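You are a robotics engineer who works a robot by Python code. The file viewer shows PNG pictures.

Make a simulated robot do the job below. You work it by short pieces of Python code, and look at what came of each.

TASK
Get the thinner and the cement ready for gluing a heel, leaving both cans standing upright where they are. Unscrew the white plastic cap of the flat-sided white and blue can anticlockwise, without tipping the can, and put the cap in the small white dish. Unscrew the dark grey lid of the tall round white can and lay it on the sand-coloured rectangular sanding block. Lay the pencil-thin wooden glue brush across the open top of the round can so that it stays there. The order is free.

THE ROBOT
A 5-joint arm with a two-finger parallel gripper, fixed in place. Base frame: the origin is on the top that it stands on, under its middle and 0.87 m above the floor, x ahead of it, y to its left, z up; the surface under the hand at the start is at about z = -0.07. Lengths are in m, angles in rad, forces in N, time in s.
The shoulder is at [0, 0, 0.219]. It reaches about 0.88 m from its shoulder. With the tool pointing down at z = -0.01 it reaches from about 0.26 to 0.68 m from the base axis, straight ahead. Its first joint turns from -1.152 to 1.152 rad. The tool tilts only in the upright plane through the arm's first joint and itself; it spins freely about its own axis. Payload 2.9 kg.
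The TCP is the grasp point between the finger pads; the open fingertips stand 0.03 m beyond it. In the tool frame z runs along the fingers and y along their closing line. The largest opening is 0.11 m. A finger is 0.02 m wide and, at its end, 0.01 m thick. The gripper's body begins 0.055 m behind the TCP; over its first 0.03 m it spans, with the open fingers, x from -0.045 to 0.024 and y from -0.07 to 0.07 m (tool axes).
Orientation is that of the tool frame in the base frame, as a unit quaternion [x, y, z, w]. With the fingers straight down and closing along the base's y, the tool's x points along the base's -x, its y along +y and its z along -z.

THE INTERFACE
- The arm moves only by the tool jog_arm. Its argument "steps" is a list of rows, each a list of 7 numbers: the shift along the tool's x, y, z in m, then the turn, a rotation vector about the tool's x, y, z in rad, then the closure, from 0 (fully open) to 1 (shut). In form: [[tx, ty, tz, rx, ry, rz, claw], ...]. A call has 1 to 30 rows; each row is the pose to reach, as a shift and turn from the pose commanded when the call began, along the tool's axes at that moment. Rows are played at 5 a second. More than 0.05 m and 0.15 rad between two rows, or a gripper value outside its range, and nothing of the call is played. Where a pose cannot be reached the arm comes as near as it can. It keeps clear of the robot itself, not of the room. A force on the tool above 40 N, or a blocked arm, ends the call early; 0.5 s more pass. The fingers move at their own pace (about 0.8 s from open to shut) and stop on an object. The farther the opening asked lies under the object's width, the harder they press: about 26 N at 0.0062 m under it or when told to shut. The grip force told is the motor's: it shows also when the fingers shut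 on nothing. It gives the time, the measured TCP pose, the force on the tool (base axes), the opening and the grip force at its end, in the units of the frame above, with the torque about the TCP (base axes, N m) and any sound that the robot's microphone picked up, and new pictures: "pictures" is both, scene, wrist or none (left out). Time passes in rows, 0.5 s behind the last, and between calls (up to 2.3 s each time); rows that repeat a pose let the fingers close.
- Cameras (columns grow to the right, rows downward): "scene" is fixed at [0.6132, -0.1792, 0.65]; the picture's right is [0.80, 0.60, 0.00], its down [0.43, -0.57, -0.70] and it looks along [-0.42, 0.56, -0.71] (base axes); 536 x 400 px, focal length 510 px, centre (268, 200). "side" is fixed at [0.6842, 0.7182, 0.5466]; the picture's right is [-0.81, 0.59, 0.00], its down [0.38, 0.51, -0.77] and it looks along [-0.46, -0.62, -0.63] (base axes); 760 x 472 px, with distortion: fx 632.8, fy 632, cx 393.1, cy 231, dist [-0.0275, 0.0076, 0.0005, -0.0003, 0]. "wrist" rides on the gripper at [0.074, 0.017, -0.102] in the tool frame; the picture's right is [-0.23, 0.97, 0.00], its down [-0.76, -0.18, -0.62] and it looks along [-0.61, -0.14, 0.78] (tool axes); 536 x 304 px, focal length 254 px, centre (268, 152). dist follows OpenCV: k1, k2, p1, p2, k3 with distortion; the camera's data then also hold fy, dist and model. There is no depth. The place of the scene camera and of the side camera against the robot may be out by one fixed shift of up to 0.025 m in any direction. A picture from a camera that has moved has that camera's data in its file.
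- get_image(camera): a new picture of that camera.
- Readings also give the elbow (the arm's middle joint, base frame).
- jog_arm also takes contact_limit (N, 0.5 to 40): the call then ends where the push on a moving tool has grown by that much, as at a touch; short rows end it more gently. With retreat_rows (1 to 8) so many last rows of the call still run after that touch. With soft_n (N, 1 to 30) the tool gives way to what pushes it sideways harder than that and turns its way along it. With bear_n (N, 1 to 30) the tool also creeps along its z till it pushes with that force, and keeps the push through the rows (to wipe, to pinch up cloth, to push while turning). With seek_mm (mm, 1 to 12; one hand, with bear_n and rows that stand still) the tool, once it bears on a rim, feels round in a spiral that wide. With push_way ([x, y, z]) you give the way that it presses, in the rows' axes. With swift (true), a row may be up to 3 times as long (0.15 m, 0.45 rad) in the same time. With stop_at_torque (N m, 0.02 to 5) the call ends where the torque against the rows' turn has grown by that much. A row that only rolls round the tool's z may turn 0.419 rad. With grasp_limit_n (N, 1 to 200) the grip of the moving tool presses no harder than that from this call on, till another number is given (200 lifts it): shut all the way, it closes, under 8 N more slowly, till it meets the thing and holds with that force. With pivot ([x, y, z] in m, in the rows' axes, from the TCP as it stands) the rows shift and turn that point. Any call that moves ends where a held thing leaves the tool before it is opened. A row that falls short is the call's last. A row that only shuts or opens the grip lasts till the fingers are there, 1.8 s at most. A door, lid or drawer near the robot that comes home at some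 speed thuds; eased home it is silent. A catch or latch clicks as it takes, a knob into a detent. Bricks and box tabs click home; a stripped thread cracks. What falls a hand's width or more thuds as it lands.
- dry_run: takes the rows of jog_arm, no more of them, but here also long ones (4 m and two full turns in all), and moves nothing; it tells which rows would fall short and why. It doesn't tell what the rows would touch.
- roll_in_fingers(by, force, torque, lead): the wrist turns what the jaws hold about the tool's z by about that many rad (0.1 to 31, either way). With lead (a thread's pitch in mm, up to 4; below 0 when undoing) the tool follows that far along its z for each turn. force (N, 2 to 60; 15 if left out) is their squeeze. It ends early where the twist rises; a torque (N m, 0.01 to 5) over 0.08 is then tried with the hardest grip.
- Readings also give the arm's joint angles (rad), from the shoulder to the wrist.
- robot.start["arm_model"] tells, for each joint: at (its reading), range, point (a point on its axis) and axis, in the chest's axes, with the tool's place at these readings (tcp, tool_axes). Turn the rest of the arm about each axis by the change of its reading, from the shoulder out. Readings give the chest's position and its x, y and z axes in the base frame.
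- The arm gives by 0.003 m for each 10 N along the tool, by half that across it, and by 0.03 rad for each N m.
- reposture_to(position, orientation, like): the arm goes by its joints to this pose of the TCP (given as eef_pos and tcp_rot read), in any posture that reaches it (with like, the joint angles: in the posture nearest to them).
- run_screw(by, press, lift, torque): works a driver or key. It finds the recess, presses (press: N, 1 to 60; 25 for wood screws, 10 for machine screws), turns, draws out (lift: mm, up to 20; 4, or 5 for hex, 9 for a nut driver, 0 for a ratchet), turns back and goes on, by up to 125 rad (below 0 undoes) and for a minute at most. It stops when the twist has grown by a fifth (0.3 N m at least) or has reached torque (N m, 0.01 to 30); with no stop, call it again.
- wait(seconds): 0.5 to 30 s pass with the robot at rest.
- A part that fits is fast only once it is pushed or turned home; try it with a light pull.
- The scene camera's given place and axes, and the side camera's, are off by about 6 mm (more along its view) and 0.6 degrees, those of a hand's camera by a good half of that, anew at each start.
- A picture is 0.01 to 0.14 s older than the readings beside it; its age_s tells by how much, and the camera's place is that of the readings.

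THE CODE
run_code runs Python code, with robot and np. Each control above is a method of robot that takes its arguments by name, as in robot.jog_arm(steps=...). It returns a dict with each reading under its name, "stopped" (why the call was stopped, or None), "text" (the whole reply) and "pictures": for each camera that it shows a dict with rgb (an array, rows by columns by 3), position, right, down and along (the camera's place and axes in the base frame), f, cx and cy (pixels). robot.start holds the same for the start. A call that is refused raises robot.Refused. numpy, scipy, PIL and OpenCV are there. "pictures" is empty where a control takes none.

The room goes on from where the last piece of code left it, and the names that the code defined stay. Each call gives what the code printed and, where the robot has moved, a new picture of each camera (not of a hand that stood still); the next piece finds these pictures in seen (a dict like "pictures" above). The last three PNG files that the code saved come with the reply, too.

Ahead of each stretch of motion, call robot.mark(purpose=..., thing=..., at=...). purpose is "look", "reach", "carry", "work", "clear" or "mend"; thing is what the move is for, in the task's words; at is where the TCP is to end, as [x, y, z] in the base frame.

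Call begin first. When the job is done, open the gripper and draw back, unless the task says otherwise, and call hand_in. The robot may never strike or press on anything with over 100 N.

Request:
begin()

```text
The code runs in /workdir/runs/start0.
t: 0.0
eef_pos: [0.2795, 0.3521, 0.2933]
tcp_rot: [0.0, 1.0, 0.0, 0.0]
wrist_force: [-0.1, -0.5, 0.3]
moment: [0.02, 0.0, -0.04]
width: 0.1101
grasp_force: 0.1
joint angles: [-0.899, 0.25, 0.0, 1.543, 0.0, 1.349, 0.899]
elbow: [0.0714, 0.0884, 0.5427]
chest position: [0.0004, 0.0008, 0.2202]
chest axes: [[1.0, -0.0002, 0.0], [0.0002, 1.0, 0.0], [0.0, 0.0, 1.0]]
at 0 s; pictures: scene, wrist, side
```

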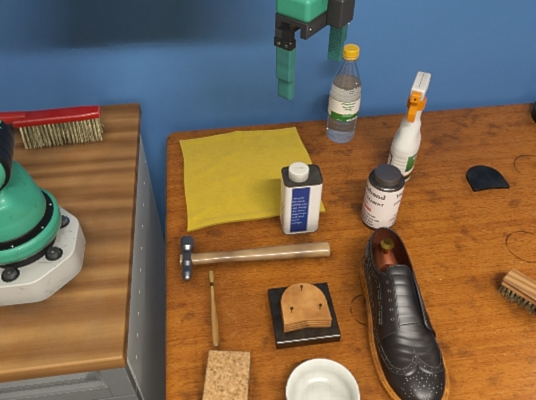

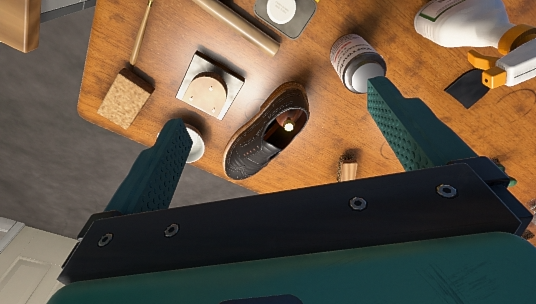

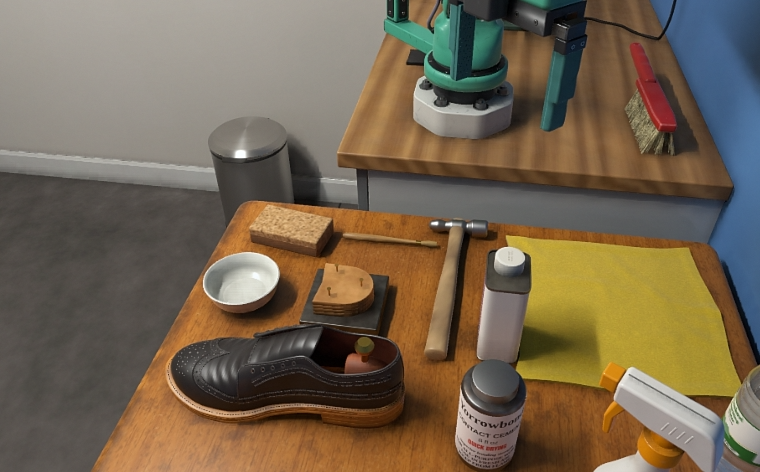

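```python
import json
from PIL import Image
print({k:(v if k not in('pictures','text') else None) for k,v in robot.start.items()})
P=robot.start['pictures']
for k,p in P.items():
    print(k,{a:b for a,b in p.items() if a!='rgb'},p['rgb'].shape)
def save(p,name,box=None,s=3):
    im=Image.fromarray(np.asarray(p['rgb']).astype('uint8'))
    if box: im=im.crop(box)
    im=im.resize((int(im.width*s),int(im.height*s)),Image.BICUBIC); im.save(name)
save(P['scene'],'a.png',(160,120,460,400),4)
save(P['side'],'b.png',(160,180,580,472),3.5)
save(P['wrist'],'c.png',None,3)
```

```text
{'stopped': None, 'text': None, 't': 0.0, 'eef_pos': [0.2795, 0.3521, 0.2933], 'tcp_rot': [0.0, 1.0, 0.0, 0.0], 'wrist_force': [-0.1, -0.5, 0.3], 'moment': [0.02, 0.0, -0.04], 'width': 0.1101, 'grasp_force': 0.1, 'joint angles': [-0.899, 0.25, 0.0, 1.543, 0.0, 1.349, 0.899], 'elbow': [0.0714, 0.0884, 0.5427], 'chest position': [0.0004, 0.0008, 0.2202], 'chest axes': [[1.0, -0.0002, 0.0], [0.0002, 1.0, 0.0], [0.0, 0.0, 1.0]], 'pictures': None, 'arm_model': {'at': [-0.89954, 0.24923, 0.0, 1.54305, 0.0, 1.34949, 0.89937], 'range': [[-1.11701, 1.11701], [-1.46608, 2.05949], [0.0, 0.0], [0.03491, 2.56563], [0.0, 0.0], [-1.8675, 2.16421], [-3.00197, 3.00197]], 'point': [[0.0, 0.0, -0.119], [0.0, 0.0, 0.0], [0.0156, 0.0197, 0.0989], [0.0697, 0.0877, 0.3223], [0.1397, 0.1758, 0.3268], [0.28, 0.3525, 0.276], [0.28, 0.3525, 0.21]], 'axis': [[0.0, 0.0, -1.0], [-0.783, 0.622, 0.0], [0.0, 0.0, 0.0], [-0.783, 0.622, 0.0], [0.0, 0.0, 0.0], [-0.783, 0.622, 0.0], [-0.0001, -0.0001, -1.0]], 'slides': [False, False, False, False, False, False, False], 'tcp': [0.28, 0.3524, 0.075], 'tool_axes': [[-1.0, -0.0002, 0.0001], [-0.0002, 1.0, -0.0001], [-0.0001, -0.0001, -1.0]]}}
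scene {'position': array([ 0.6132, -0.1792,  0.65  ]), 'right': array([0.7995, 0.6007, 0.    ]), 'down': array([ 0.4269, -0.5681, -0.7036]), 'along': array([-0.4227,  0.5625, -0.7106]), 'f': 509.8, 'cx': 268.0, 'cy': 200.0, 'age_s': 0.091} (400, 536, 3)
wrist {'position': array([0.2064, 0.3706, 0.3968]), 'right': array([0.2266, 0.9739, 0.0013]), 'down': array([ 0.7617, -0.178 ,  0.6231]), 'along': array([ 0.607 , -0.1403, -0.7822]), 'f': 254.3, 'cx': 268.0, 'cy': 152.0, 'age_s': 0.033} (304, 536, 3)
side {'position': array([0.6842, 0.7182, 0.5466]), 'right': array([-0.8053,  0.5929,  0.    ]), 'down': array([ 0.3759,  0.5105, -0.7734]), 'along': array([-0.4586, -0.6228, -0.6339]), 'f': 632.8, 'cx': 393.1, 'cy': 231.0, 'fy': 632.0, 'dist': array([-0.0275,  0.0076,  0.0005, -0.0003,  0.    ]), 'model': 'radial', 'age_s': 0.077} (472, 760, 3)
at 0 s; pictures: a.png, b.png, c.png
```

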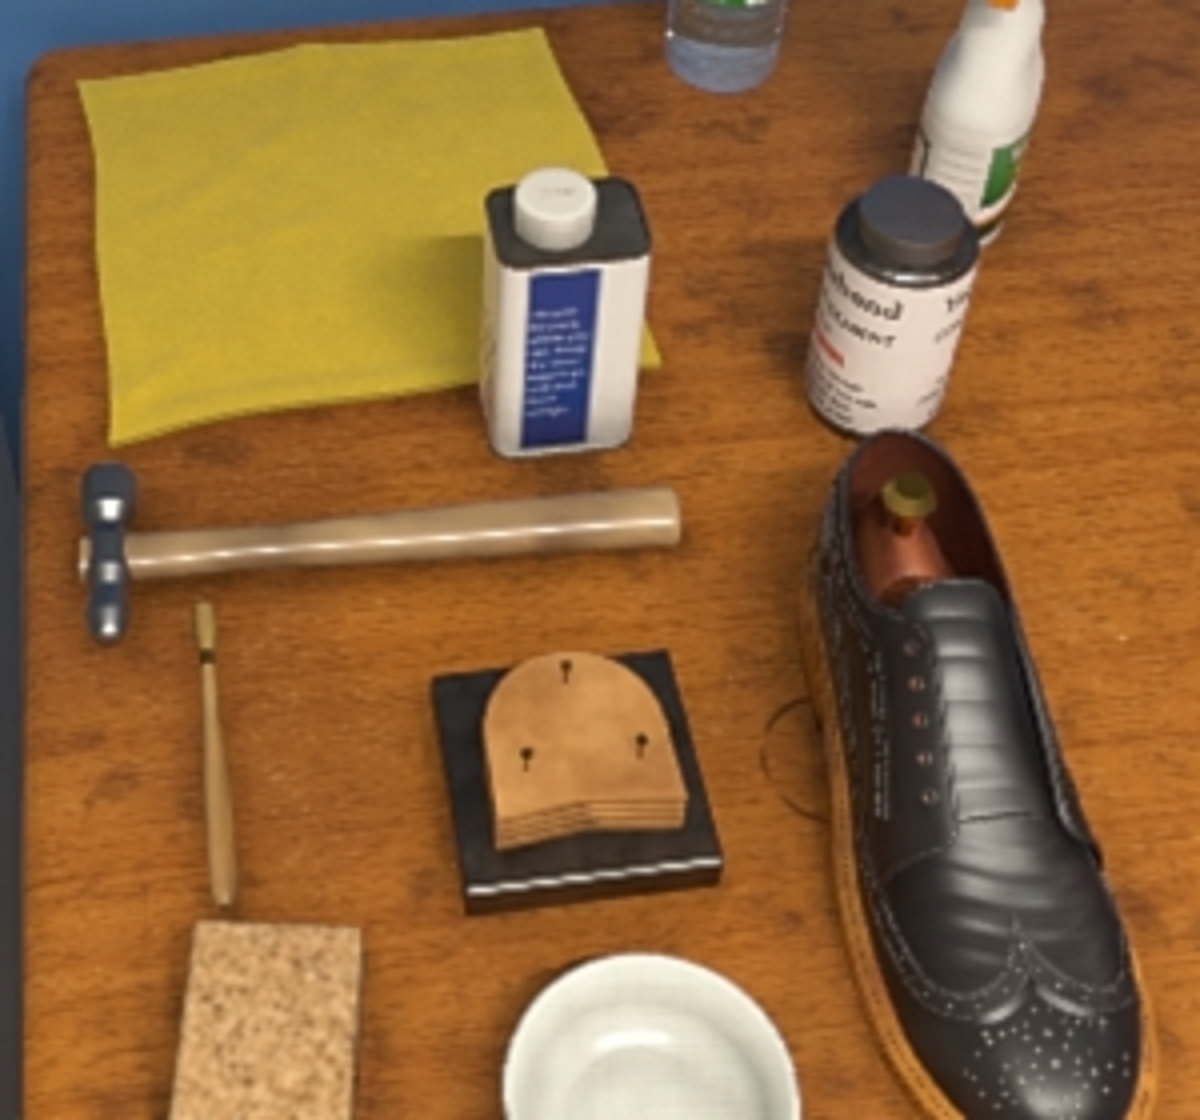

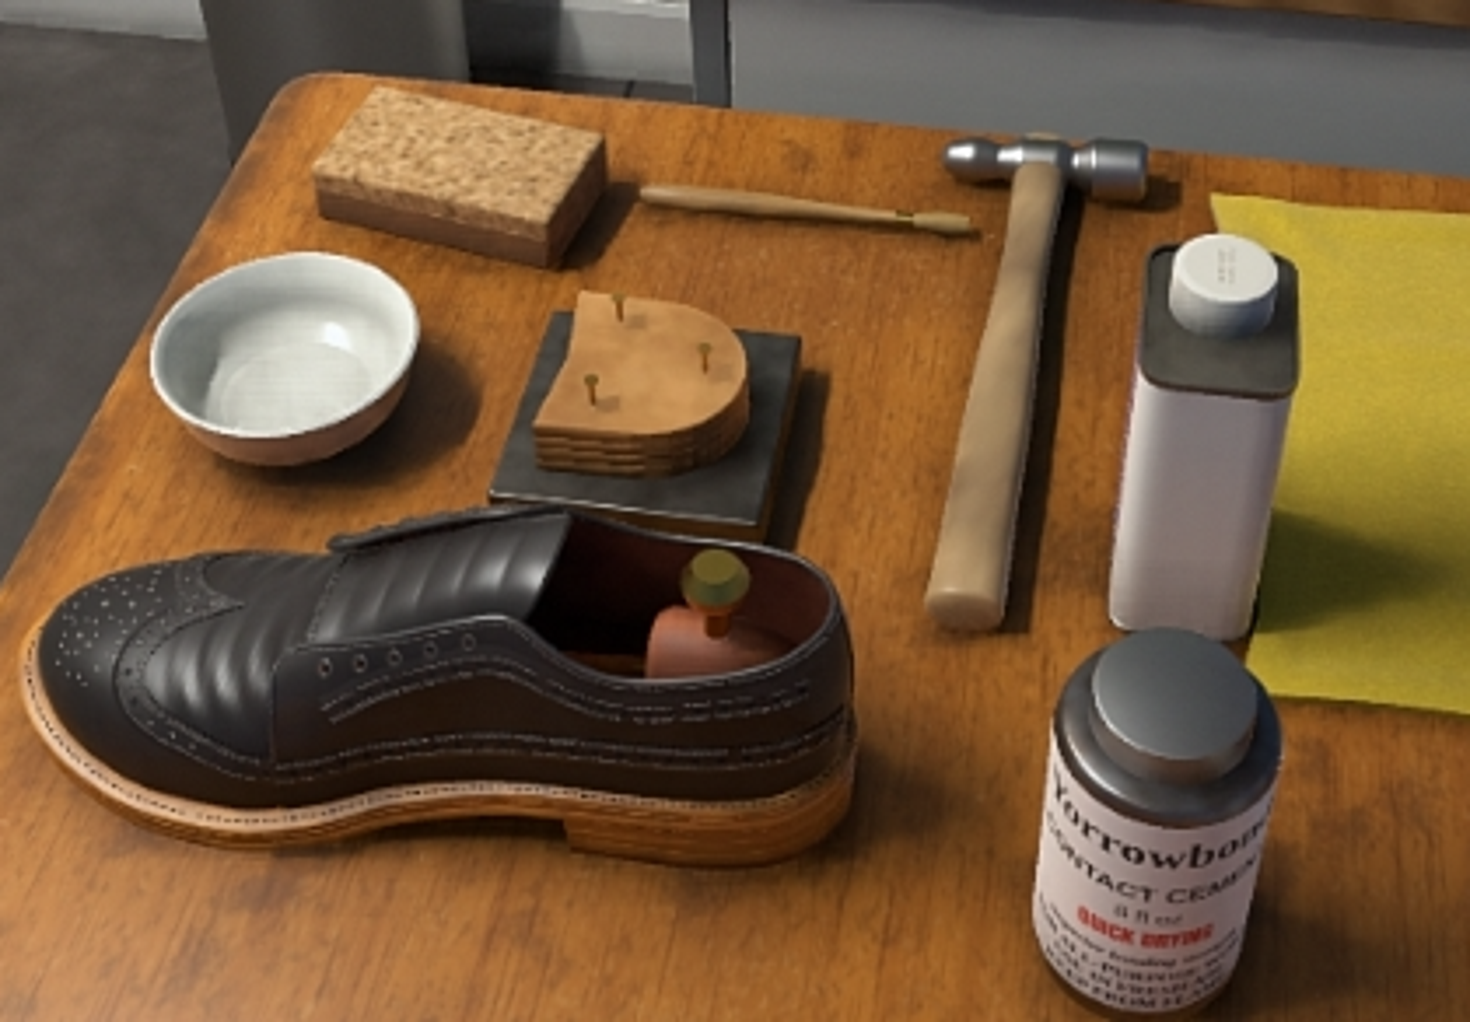

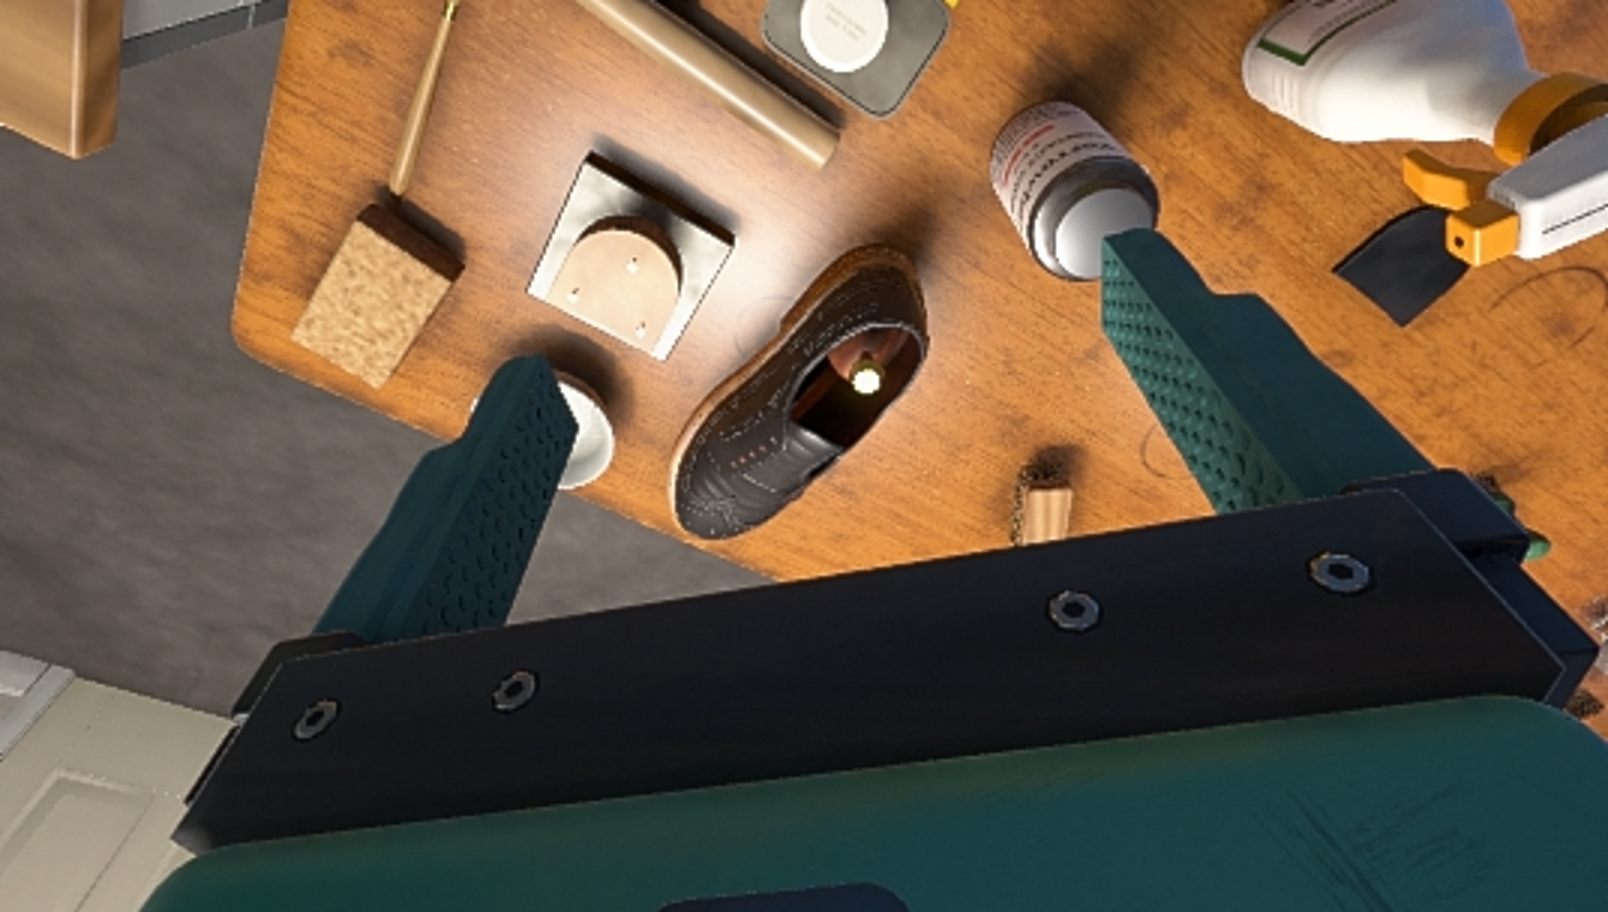

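```python
import cv2
from scipy.spatial.transform import Rotation as Rot
from scipy.optimize import least_squares
from PIL import ImageDraw
def camR(p):
    R=np.array([p['right'],p['down'],p['along']],float)
    u,s,v=np.linalg.svd(R); return u@v
def proj(p,X):
    X=np.atleast_2d(X); c=(X-np.array(p['position']))@camR(p).T
    x=c[:,0]/c[:,2]; y=c[:,1]/c[:,2]
    if 'dist' in p:
        k1,k2,p1,p2,k3=p['dist']; r2=x*x+y*y; k=1+k1*r2+k2*r2**2+k3*r2**3
        x,y=x*k+2*p1*x*y+p2*(r2+2*x*x), y*k+p1*(r2+2*y*y)+2*p2*x*y
    return np.c_[p['f']*x+p['cx'],p.get('fy',p['f'])*y+p['cy']]
def ray(p,uv):
    K=np.array([[p['f'],0,p['cx']],[0,p.get('fy',p['f']),p['cy']],[0,0,1]])
    n=cv2.undistortPoints(np.array([[uv]],float),K,np.array(p.get('dist',np.zeros(5)),float))[0,0]
    d=camR(p).T@np.array([n[0],n[1],1]); return np.array(p['position'],float),d/np.linalg.norm(d)
def onz(p,uv,z):
    o,d=ray(p,uv); return o+d*(z-o[2])/d[2]
def tri(obs):
    A=np.zeros((3,3));b=np.zeros(3)
    for p,uv in obs:
        o,d=ray(p,uv);M=np.eye(3)-np.outer(d,d);A+=M;b+=M@o
    X=np.linalg.solve(A,b); return X,[np.round(proj(p,X)[0]-uv,1) for p,uv in obs]
sc=lambda x,y:(160+x/4,120+y/4)
sd=lambda x,y:(160+x/3.5,180+y/3.5)
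wr=lambda x,y:(x/3,y/3)
L={'A':dict(scene=sc(433,680),side=sd(802,337),wrist=wr(585,162)),
'B':dict(scene=sc(667,650),side=sd(758,522),wrist=wr(735,247)),
'C':dict(scene=sc(721,858),side=sd(490,492),wrist=wr(665,360)),
'D':dict(scene=sc(467,888),side=sd(553,312),wrist=wr(527,290)),
'N1':dict(scene=sc(566,664),side=sd(704,346),wrist=wr(632,266)),
'N2':dict(scene=sc(527,752),side=sd(618,298),wrist=wr(573,297)),
'N3':dict(scene=sc(641,739),side=sd(591,379),wrist=wr(641,335)),
'cap':dict(scene=sc(556,193),side=sd(1225,265),wrist=wr(843,27)),
'lid':dict(scene=sc(912,210),side=sd(1175,692)),
'knob':dict(scene=sc(908,490),side=sd(715,570),wrist=wr(866,380)),
'S1':dict(scene=sc(197,922),side=sd(605,135),wrist=wr(357,220)),
'S2':dict(scene=sc(361,928),side=sd(548,218),wrist=wr(452,280)),
'S3':dict(side=sd(312,167),wrist=wr(378,388)),
'S4':dict(side=sd(375,87),wrist=wr(291,337)),
'bend':dict(scene=sc(224,903),side=sd(641,194),wrist=wr(396,194)),
'btip':dict(scene=sc(204,603),side=sd(972,225)),
}
np.set_printoptions(precision=4,suppress=True,linewidth=160)
for k,o in L.items():
    X,e=tri([(P[c],uv) for c,uv in o.items()]); print(k,X,e)
save(P['scene'],'a.png',(250,0,380,120),8)
save(P['side'],'b.png',(370,0,610,150),6)
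```

```text
A [ 0.3175  0.2118 -0.0522] [array([-1.2, -2. ]), array([0.4, 3.6]), array([-2. ,  1.7])]
B [ 0.3868  0.2815 -0.0508] [array([-1.5, -1.9]), array([0.9, 4.1]), array([-2.,  2.])]
C [ 0.4555  0.2115 -0.0523] [array([-1.7, -1.5]), array([1.2, 4. ]), array([-1.6,  2.1])]
D [ 0.386   0.1424 -0.0527] [array([-1.2, -1. ]), array([1.9, 3.4]), array([-1.7,  2.3])]
N1 [ 0.3708  0.2274 -0.0148] [array([-1.5, -1.4]), array([1.6, 3.8]), array([-1.8,  2.5])]
N2 [ 0.3816  0.1857 -0.0159] [array([-1.4, -1.4]), array([1.4, 3.7]), array([-1.7,  2.3])]
N3 [ 0.4135  0.2165 -0.0148] [array([-1.2, -1.6]), array([0.8, 3.6]), array([-1.8,  1.7])]
cap [0.2634 0.3708 0.0734] [array([-1.2, -1.2]), array([1.5, 2.4]), array([-1.8,  3.1])]
lid [0.3832 0.472  0.0548] [array([-0.8, -0.9]), array([-1.7,  1.3])]
knob [0.4484 0.3488 0.0308] [array([-1.8, -1.2]), array([1.1, 3.7]), array([-1.3,  2.1])]
S1 [ 0.3163  0.0681 -0.0442] [array([-1. , -1.7]), array([0.7, 3.6]), array([-2.3,  1.9])]
S2 [ 0.3653  0.1027 -0.044 ] [array([-1.7, -2.2]), array([0.9, 4.6]), array([-2.4,  2.4])]
S3 [ 0.4253  0.0151 -0.0418] [array([2.2, 2.5]), array([-1.7,  1.8])]
S4 [ 0.3773 -0.0199 -0.043 ] [array([2.4, 2.8]), array([-2.1,  2. ])]
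bend [ 0.3117  0.0876 -0.0648] [array([-0.4, -1.2]), array([0.8, 2.8]), array([-2.1,  1.4])]
btip [ 0.2135  0.1872 -0.0595] [array([-0.6, -0.9]), array([-1. ,  0.9])]
at 0 s; pictures: a.png, b.png
```

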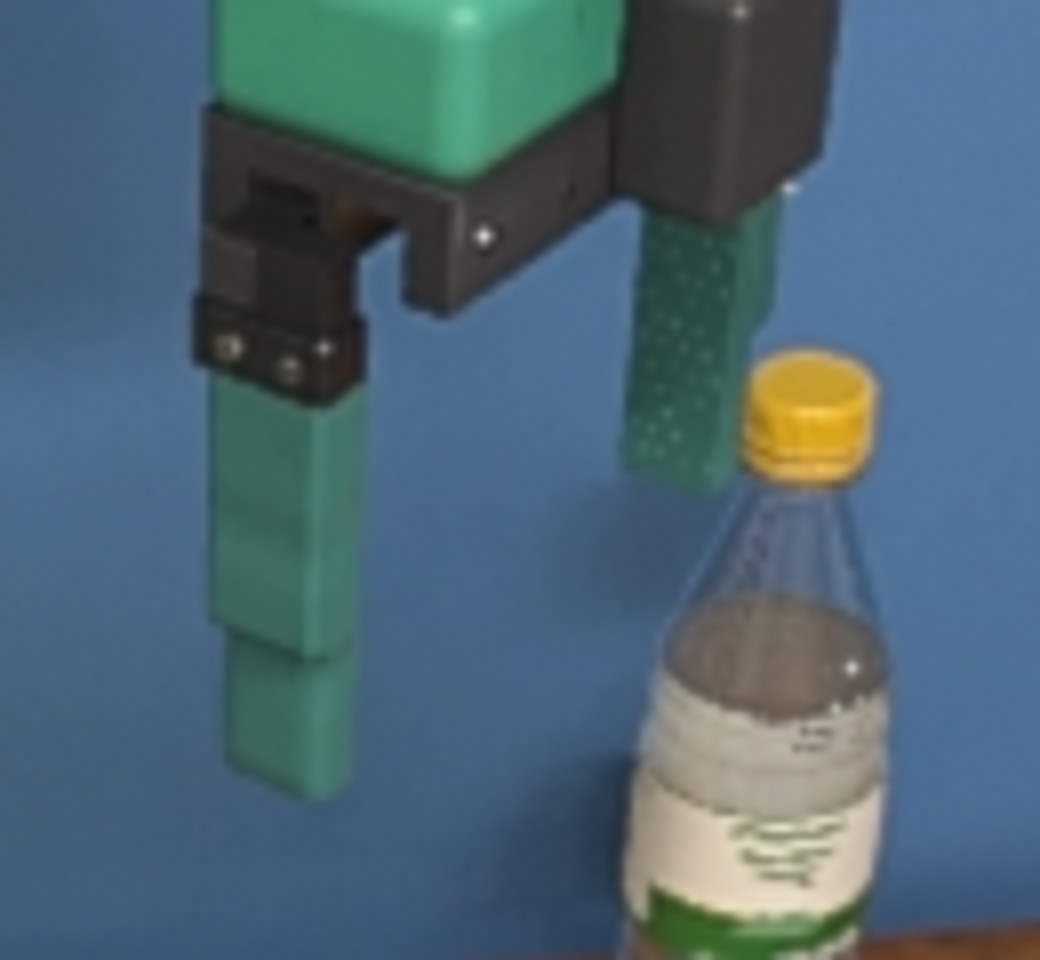

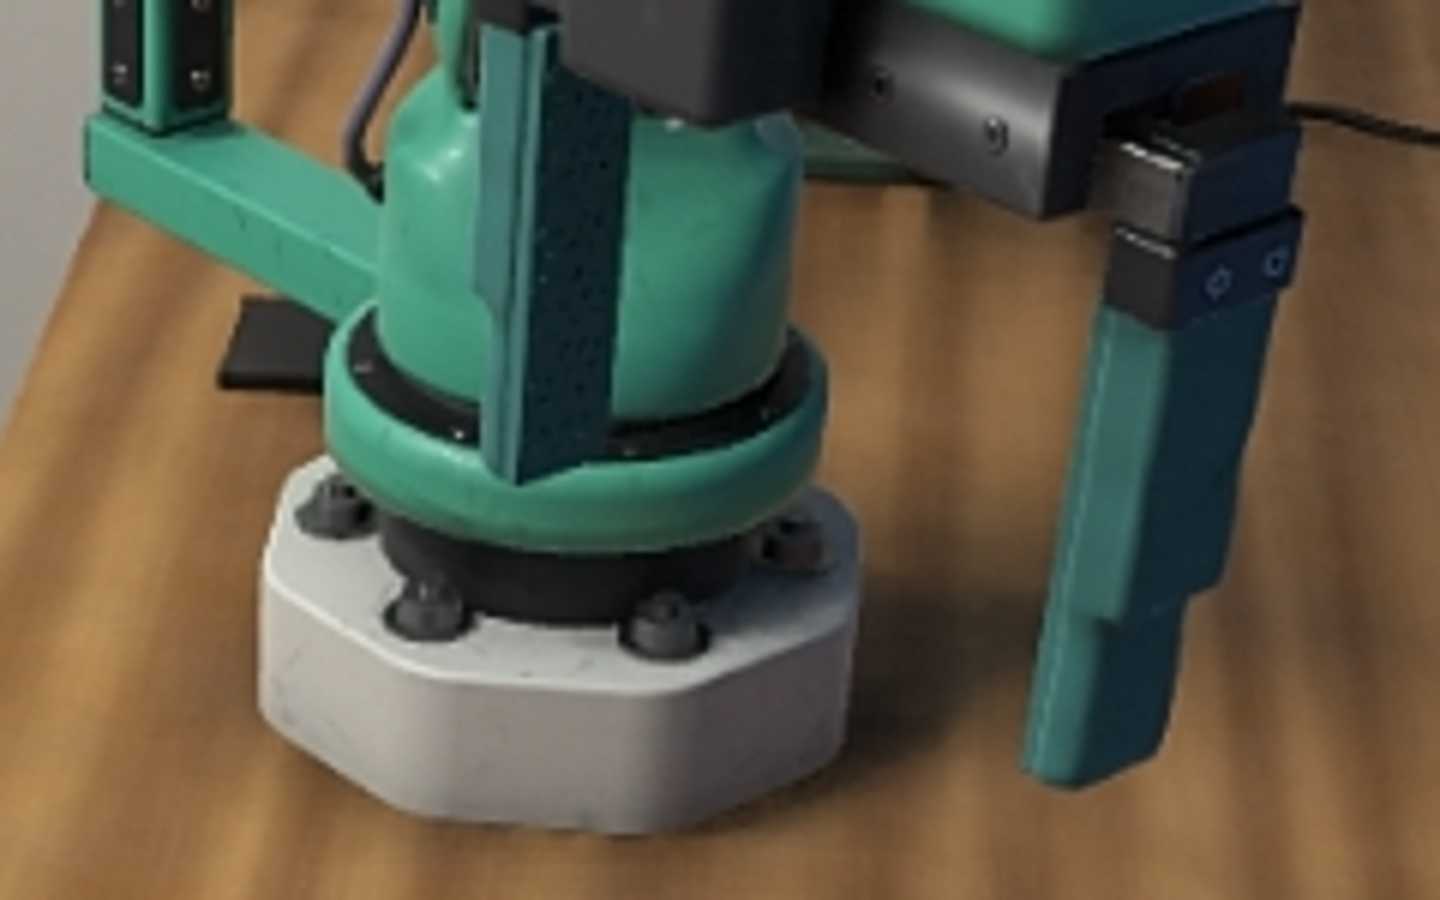

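```python
def pose(r): return np.array(r['eef_pos'],float), Rot.from_quat(r['tcp_rot']).as_matrix()
def adj(p,par):
    q=dict(p); R=camR(p)
    q['position']=np.array(p['position'])+R.T@par[:3]
    R2=Rot.from_rotvec(par[3:6]).as_matrix()@R
    q['right'],q['down'],q['along']=R2
    return q
OBS=[] # (cam, pic, name or fixed point, uv, sigma)
for k,o in L.items():
    for c,uv in o.items(): OBS.append((c,P[c],k,uv,1.0 if k in('bend','btip','knob') else 0.5))
p0,R0=pose(robot.start); p0=np.array([0.2799,0.3524,0.294])
T=lambda *v:p0+R0@np.array(v)
s8=lambda x,y:(250+x/8,y/8); d6=lambda x,y:(370+x/6,y/6)
OBS+=[('scene',P['scene'],T(.01,.055,.03),s8(622,467),.8),('scene',P['scene'],T(-.01,.055,.03),s8(712,493),.8),('scene',P['scene'],T(-.01,-.055,.03),s8(350,782),.8),
('side',P['side'],T(-.01,-.055,.03),d6(520,483),.8),('side',P['side'],T(.01,-.055,.03),d6(607,452),.8),('side',P['side'],T(-.01,.055,.03),d6(1025,770),.8),
('wrist',P['wrist'],T(.01,.055,.03),wr(1103,240),2),('wrist',P['wrist'],T(-.01,.055,.03),wr(1102,325),2),('wrist',P['wrist'],T(.01,-.055,.03),wr(545,355),2),('wrist',P['wrist'],T(-.01,-.055,.03),wr(578,428),2)]
for o in OBS[-10:]: print(o[0],proj(o[1],o[2])[0]-o[3])
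cams=['scene','side','wrist']
def bundle(verbose=True):
    global CAL,LM
    names=sorted({o[2] for o in OBS if isinstance(o[2],str)})
    X0=[tri([(o[1],o[3]) for o in OBS if isinstance(o[2],str) and o[2]==n])[0] for n in names]
    sig=np.array([.012]*3+[.008]*3+[.012]*3+[.008]*3+[.003]*3+[.005]*3)
    def f(x):
        r=[x[:18]/sig]
        for c,p,n,uv,s in OBS:
            i=cams.index(c); X=x[18+3*names.index(n):][:3] if isinstance(n,str) else n
            r.append((proj(adj(p,x[6*i:6*i+6]),X)[0]-uv)/s)
        return np.concatenate(r)
    s=least_squares(f,np.r_[np.zeros(18),np.ravel(X0)],loss='soft_l1',x_scale=0.01)
    CAL={c:s.x[6*i:6*i+6] for i,c in enumerate(cams)}
    LM={n:s.x[18+3*i:21+3*i] for i,n in enumerate(names)}
    C=np.sqrt(np.diag(np.linalg.inv(s.jac.T@s.jac)))
    if verbose:
        print(CAL)
        for i,n in enumerate(names): print(n,LM[n],C[18+3*i:21+3*i])
        rr=s.fun[18:].reshape(-1,2)
        for o,r in zip(OBS,rr):
            if np.abs(r).max()>1.5: print('res',o[0],o[2],r*o[4])
bundle()
```

```text
scene [-6.7352 -0.0177]
scene [-6.3784  0.9906]
scene [-4.8507 -0.7364]
side [5.4724 4.0635]
side [6.056  3.8933]
side [4.1847 2.137 ]
wrist [-6.9054 -3.82  ]
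wrist [-6.3951 -0.0631]
wrist [-8.7136 -1.8785]
wrist [-5.7198 -0.0917]
{'scene': array([-0.0055, -0.004 ,  0.0203, -0.0013,  0.0007,  0.0011]), 'side': array([ 0.0077, -0.0025,  0.0141,  0.0044,  0.0007,  0.001 ]), 'wrist': array([-0.0038, -0.0006, -0.0013, -0.0013,  0.0019,  0.0014])}
A [ 0.3113  0.2132 -0.0485] [0.0016 0.0019 0.0036]
B [ 0.3793  0.2818 -0.0469] [0.0017 0.0017 0.0034]
C [ 0.4469  0.2132 -0.0479] [0.0021 0.002  0.0034]
D [ 0.3785  0.1453 -0.0486] [0.0019 0.0025 0.0036]
N1 [ 0.3639  0.2284 -0.0114] [0.0015 0.0017 0.003 ]
N2 [ 0.3744  0.1876 -0.0124] [0.0016 0.002  0.0031]
N3 [ 0.4055  0.218  -0.0116] [0.0018 0.0019 0.003 ]
S1 [ 0.3104  0.0723 -0.0399] [0.0017 0.0029 0.0037]
S2 [ 0.3585  0.1063 -0.0399] [0.0018 0.0027 0.0037]
S3 [ 0.4189  0.0173 -0.0408] [0.0022 0.0038 0.004 ]
S4 [ 0.3715 -0.0176 -0.0422] [0.0021 0.004  0.0041]
bend [ 0.3057  0.0914 -0.0604] [0.002  0.003  0.0043]
btip [ 0.2068  0.1914 -0.0597] [0.0024 0.0025 0.0044]
cap [0.258  0.3694 0.0735] [0.001  0.0009 0.0021]
knob [0.4398 0.3481 0.0332] [0.0019 0.0015 0.0027]
lid [0.3731 0.4714 0.0534] [0.0015 0.0014 0.0024]
res side A [-0.7652  0.1489]
res side D [ 1.0936 -0.2951]
res side S2 [-0.121   0.9846]
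at 0 s; pictures: none, as the robot has not moved
```

```python
def C(c,pics=None): return adj((pics or P)[c],CAL[c])
def circ(c,r,n=60):
    t=np.linspace(0,2*np.pi,n); return np.c_[c[0]+r*np.cos(t),c[1]+r*np.sin(t),np.full(n,c[2])]
def view(p,name,box=None,s=4,curves=(),gamma=1.0):
    a=np.asarray(p['rgb']).astype(float)
    a=(255*(a/255)**gamma).astype('uint8')
    im=Image.fromarray(a)
    if box is None: box=(0,0,im.width,im.height)
    box=tuple(int(b) for b in box)
    im=im.crop(box); im=im.resize((int(im.width*s),int(im.height*s)),Image.BICUBIC)
    d=ImageDraw.Draw(im)
    for i,cv in enumerate(curves):
        uv=(proj(p,cv)-box[:2])*s; col=['red','lime','cyan','magenta','yellow'][i%5]
        if len(uv)==1: d.ellipse([*(uv[0]-3),*(uv[0]+3)],outline=col)
        else: d.line([tuple(u) for u in uv],fill=col,width=1)
    if name: im.save(name)
    return im
view(C('scene'),'a.png',(270,150,420,245),10)
view(C('side'),'b.png',(465,235,545,370),9)
view(C('side'),'c.png',(445,350,540,472),9)
```

```text
at 0 s; pictures: a.png, b.png, c.png
```

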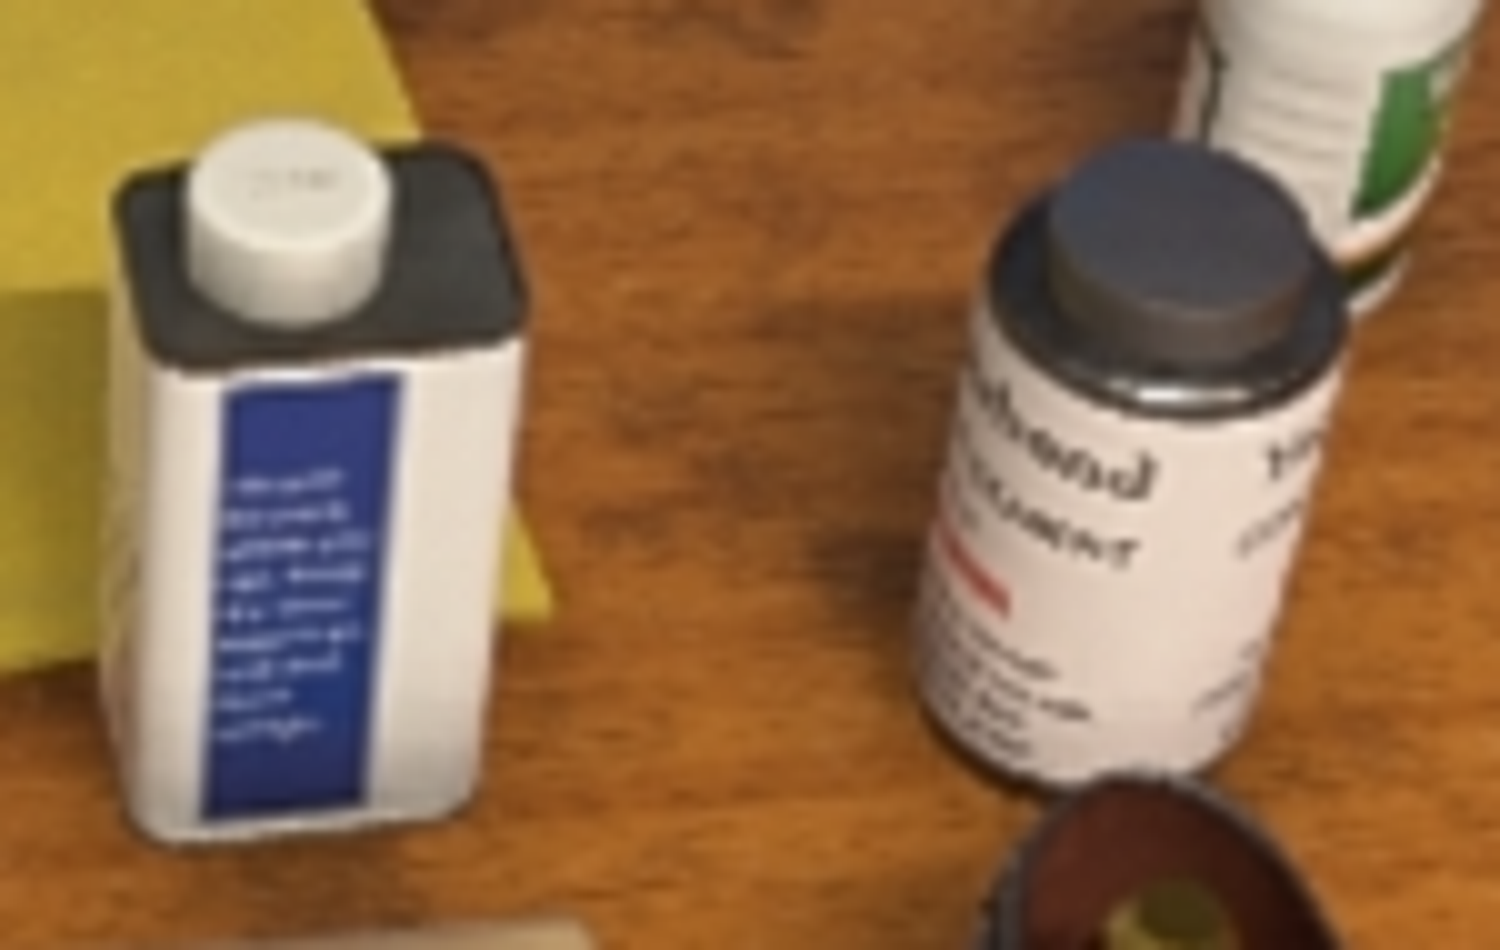

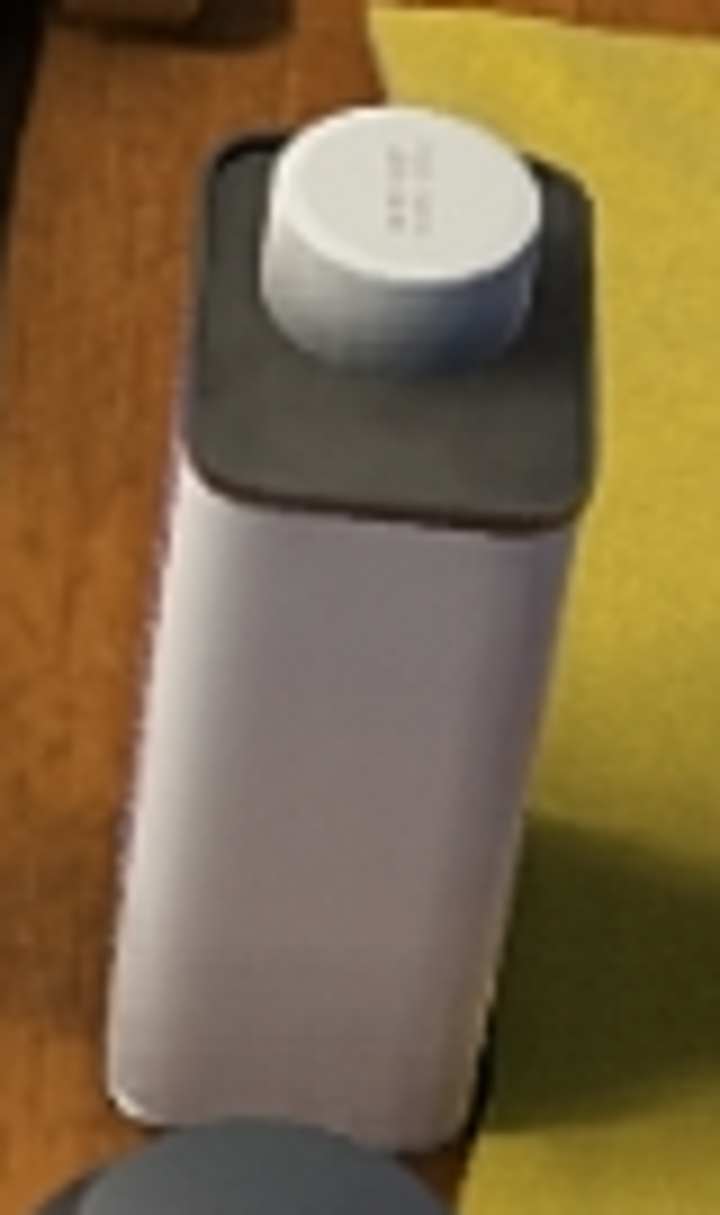

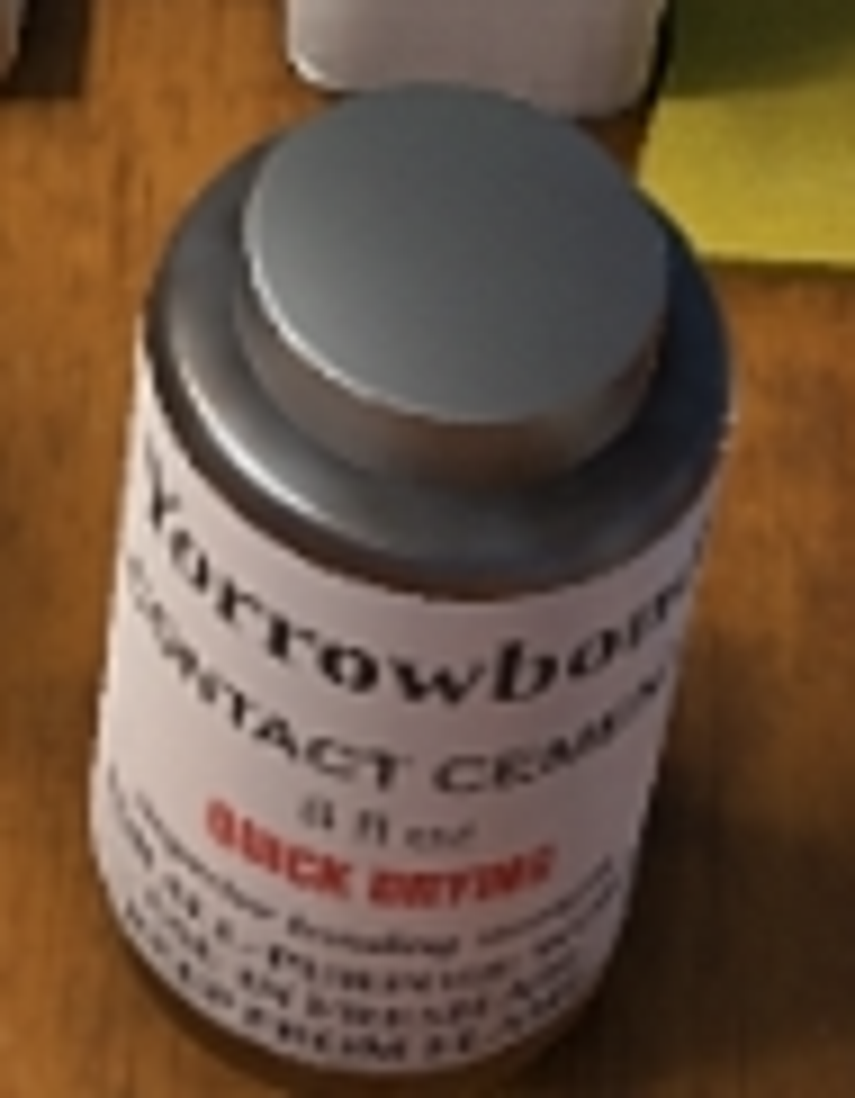

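```python
def fitcirc(obs,x0,fix={}):
    idx=[i for i in range(4) if i not in fix]
    def full(y):
        x=np.array(x0,float); x[idx]=y
        for k,v in fix.items(): x[k]=v
        return x
    def f(y):
        x=full(y); r=[]
        for p,pts in obs:
            for uv in pts: r.append(np.linalg.norm(onz(p,uv,x[2])[:2]-x[:2])-x[3])
        return np.array(r)*1000
    s=least_squares(f,np.array(x0,float)[idx]); return full(s.x),np.round(s.fun,1)
def cv(pts,ox,oy,s): return [(ox+x/s,oy+y/s) for x,y in pts]
S,D,W=C('scene'),C('side'),C('wrist')
cap,e=fitcirc([(S,cv([(188,185),(290,120),(392,185),(290,248)],270,150,10)),(D,cv([(272,185),(405,105),(541,200),(410,283),(305,250),(505,140)],465,235,9)),(W,cv([(800,25),(843,72),(888,25)],0,0,3))],[.258,.369,.073,.016]);print(cap,e)
capb,e=fitcirc([(S,cv([(285,326)],270,150,10)),(D,cv([(400,378)],465,235,9))],cap-[0,0,.018,0],{0:cap[0],1:cap[1],3:cap[3]});print(capb,e)
lid,e=fitcirc([(S,cv([(1052,215),(1170,137),(1312,235),(1190,312)],270,150,10)),(D,cv([(243,230),(440,80),(668,270),(470,422),(300,355),(600,140)],445,350,9))],[.373,.471,.053,.022]);print(lid,e)
lidb,e=fitcirc([(S,cv([(1175,367)],270,150,10)),(D,cv([(455,487)],445,350,9))],lid-[0,0,.012,0],{0:lid[0],1:lid[1],3:lid[3]});print(lidb,e)
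sh,e=fitcirc([(S,cv([(988,290),(1180,420),(1348,325)],270,150,10)),(D,cv([(143,330),(460,602),(730,400),(250,525)],445,350,9))],[.373,.471,.03,.03]);print(sh,e)
bt,e=fitcirc([(S,cv([(1020,790)],270,150,10)),(D,cv([(250,1065),(560,1030)],445,350,9))],[.373,.471,-.065,.03],{0:sh[0],1:sh[1],3:sh[3]});print(bt,e)
for z in (0.05,0.055):
    print([onz(S,u,z) for u in cv([(100,185),(480,135),(540,335),(155,378)],270,150,10)])
    print([onz(D,u,z) for u in cv([(595,160),(598,540),(175,495),(205,120)],465,235,9)])
view(W,'a.png',(245,0,325,50),14,gamma=3)
view(D,'b.png',(490,243,530,272),25,gamma=3)
print('dish',fitcirc([(S,cv([(503,1085),(640,953),(800,1085),(560,980),(750,995)],160,120,4)),(D,cv([(150,360),(300,252),(420,325),(270,438),(200,282),(385,395)],160,180,3.5))],[.48,.1,-.03,.05]))
```

```text
[0.2578 0.37   0.0726 0.0165] [ 0.7  0.1  0.2 -1.1  0.2 -0.1 -0.5  0.   1.1 -0.1  0.2 -0.5 -0.3]
[0.2578 0.37   0.0565 0.0165] [ 0.4 -0.4]
[0.3734 0.4713 0.054  0.0221] [-0.1  0.3 -0.3  0.2 -0.  -0.1 -0.  -0.1  0.2  0. ]
[0.3734 0.4713 0.0416 0.0221] [ 0.6 -1. ]
[0.3738 0.4717 0.0368 0.031 ] [ 0.1 -0.3 -0.4  0.3  0.2 -0.1  0.1]
[ 0.3738  0.4717 -0.061   0.031 ] [ 0.3 -0.6  0.1]
[array([0.2175, 0.3717, 0.05  ]), array([0.2629, 0.4224, 0.05  ]), array([0.2988, 0.3856, 0.05  ]), array([0.2532, 0.3382, 0.05  ])]
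[array([0.2139, 0.3632, 0.05  ]), array([0.2637, 0.4122, 0.05  ]), array([0.2996, 0.3763, 0.05  ]), array([0.2493, 0.3274, 0.05  ])]
[array([0.2207, 0.3671, 0.055 ]), array([0.2657, 0.4174, 0.055 ]), array([0.3014, 0.3809, 0.055 ]), array([0.2562, 0.3339, 0.055 ])]
[array([0.2185, 0.3668, 0.055 ]), array([0.2679, 0.4152, 0.055 ]), array([0.3034, 0.3797, 0.055 ]), array([0.2536, 0.3313, 0.055 ])]
dish (array([ 0.4772,  0.1154, -0.0319,  0.0499]), array([ 0.1, -0.3,  0.4, -0.9,  0.2, -1. ,  0.3,  0.3, -0. ,  0.6,  0.5]))
at 0 s; pictures: a.png, b.png
```

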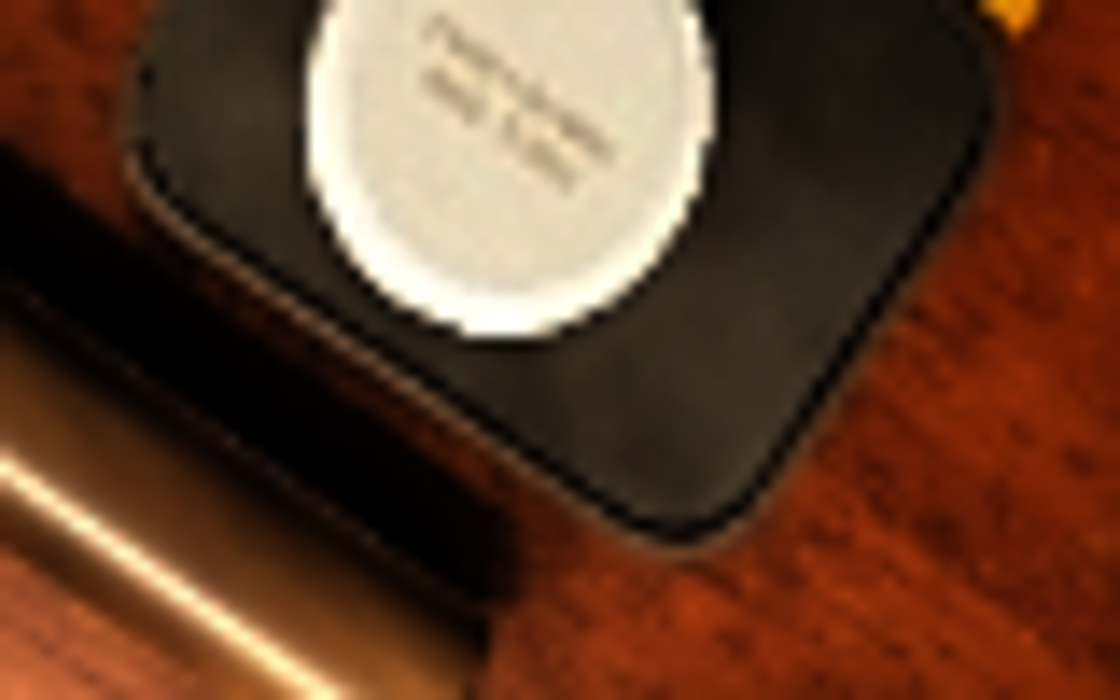

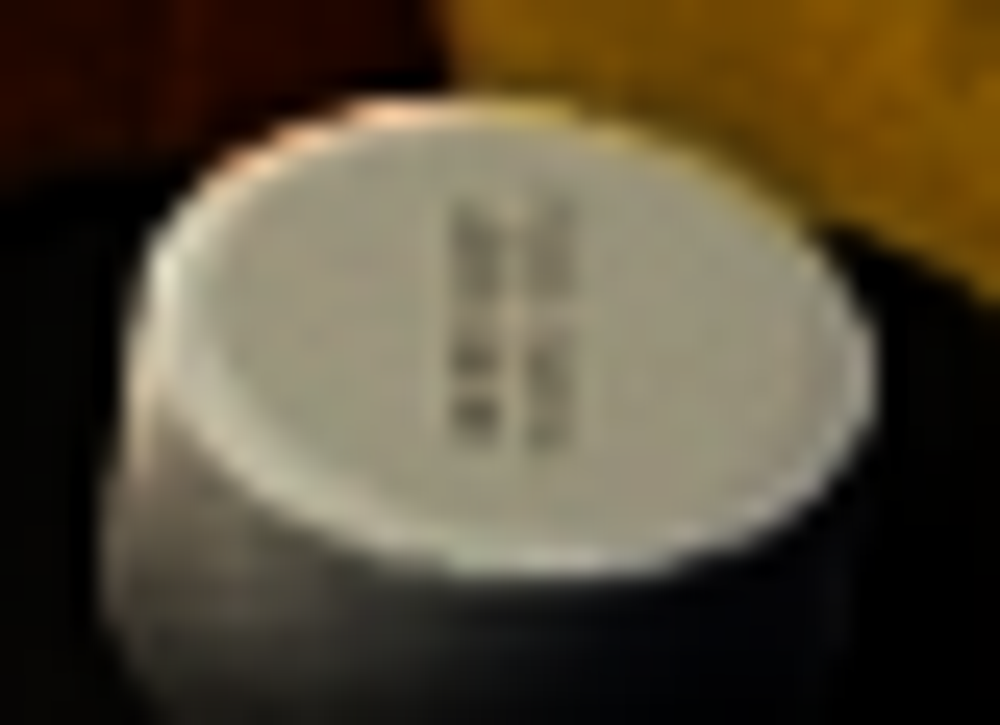

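```python
print('nozzle',tri([(S,(415,102)),(W,wr(1460,241))]))
print('nozzle top front corners',tri([(D,(611,362)),(W,wr(1478,235))]),tri([(D,(602,373)),(W,wr(1478,264))]))
print('head back',tri([(S,(424,73)),(D,(719,425))]))
print('spray base',onz(W,wr(1290,70),-0.06),onz(S,(400,172),-0.065))
print('water base',onz(S,(340,134),-0.065))
b=onz(S,(340,134),-0.065)
for z in (0.1,0.12,0.14,0.16): print(z,proj(S,[b[0],b[1],z]))
view(S,'a.png',(320,35,450,240),6)
view(D,'b.png',(235,195,455,275),7)
view(S,'c.png',(175,255,275,400),8)
```

```text
nozzle (array([0.3599, 0.5651, 0.1411]), [array([ 0.5, -0.5]), array([-1.1, -0.5])])
nozzle top front corners (array([0.3525, 0.5626, 0.1529]), [array([-0.3, -0. ]), array([ 0.3, -0.2])]) (array([0.3649, 0.5657, 0.152 ]), [array([1. , 0.1]), array([-0.9,  0.5])])
head back (array([0.3357, 0.6442, 0.1506]), [array([-0.4, -0.8]), array([-1.7,  1.5])])
spray base [ 0.3559  0.6038 -0.06  ] [ 0.3464  0.6172 -0.065 ]
water base [ 0.1819  0.6514 -0.065 ]
0.1 [[348.2888  68.3404]]
0.12 [[349.4247  59.343 ]]
0.14 [[350.593  50.088]]
0.16 [[351.7953  40.5643]]
at 0 s; pictures: a.png, b.png, c.png
```

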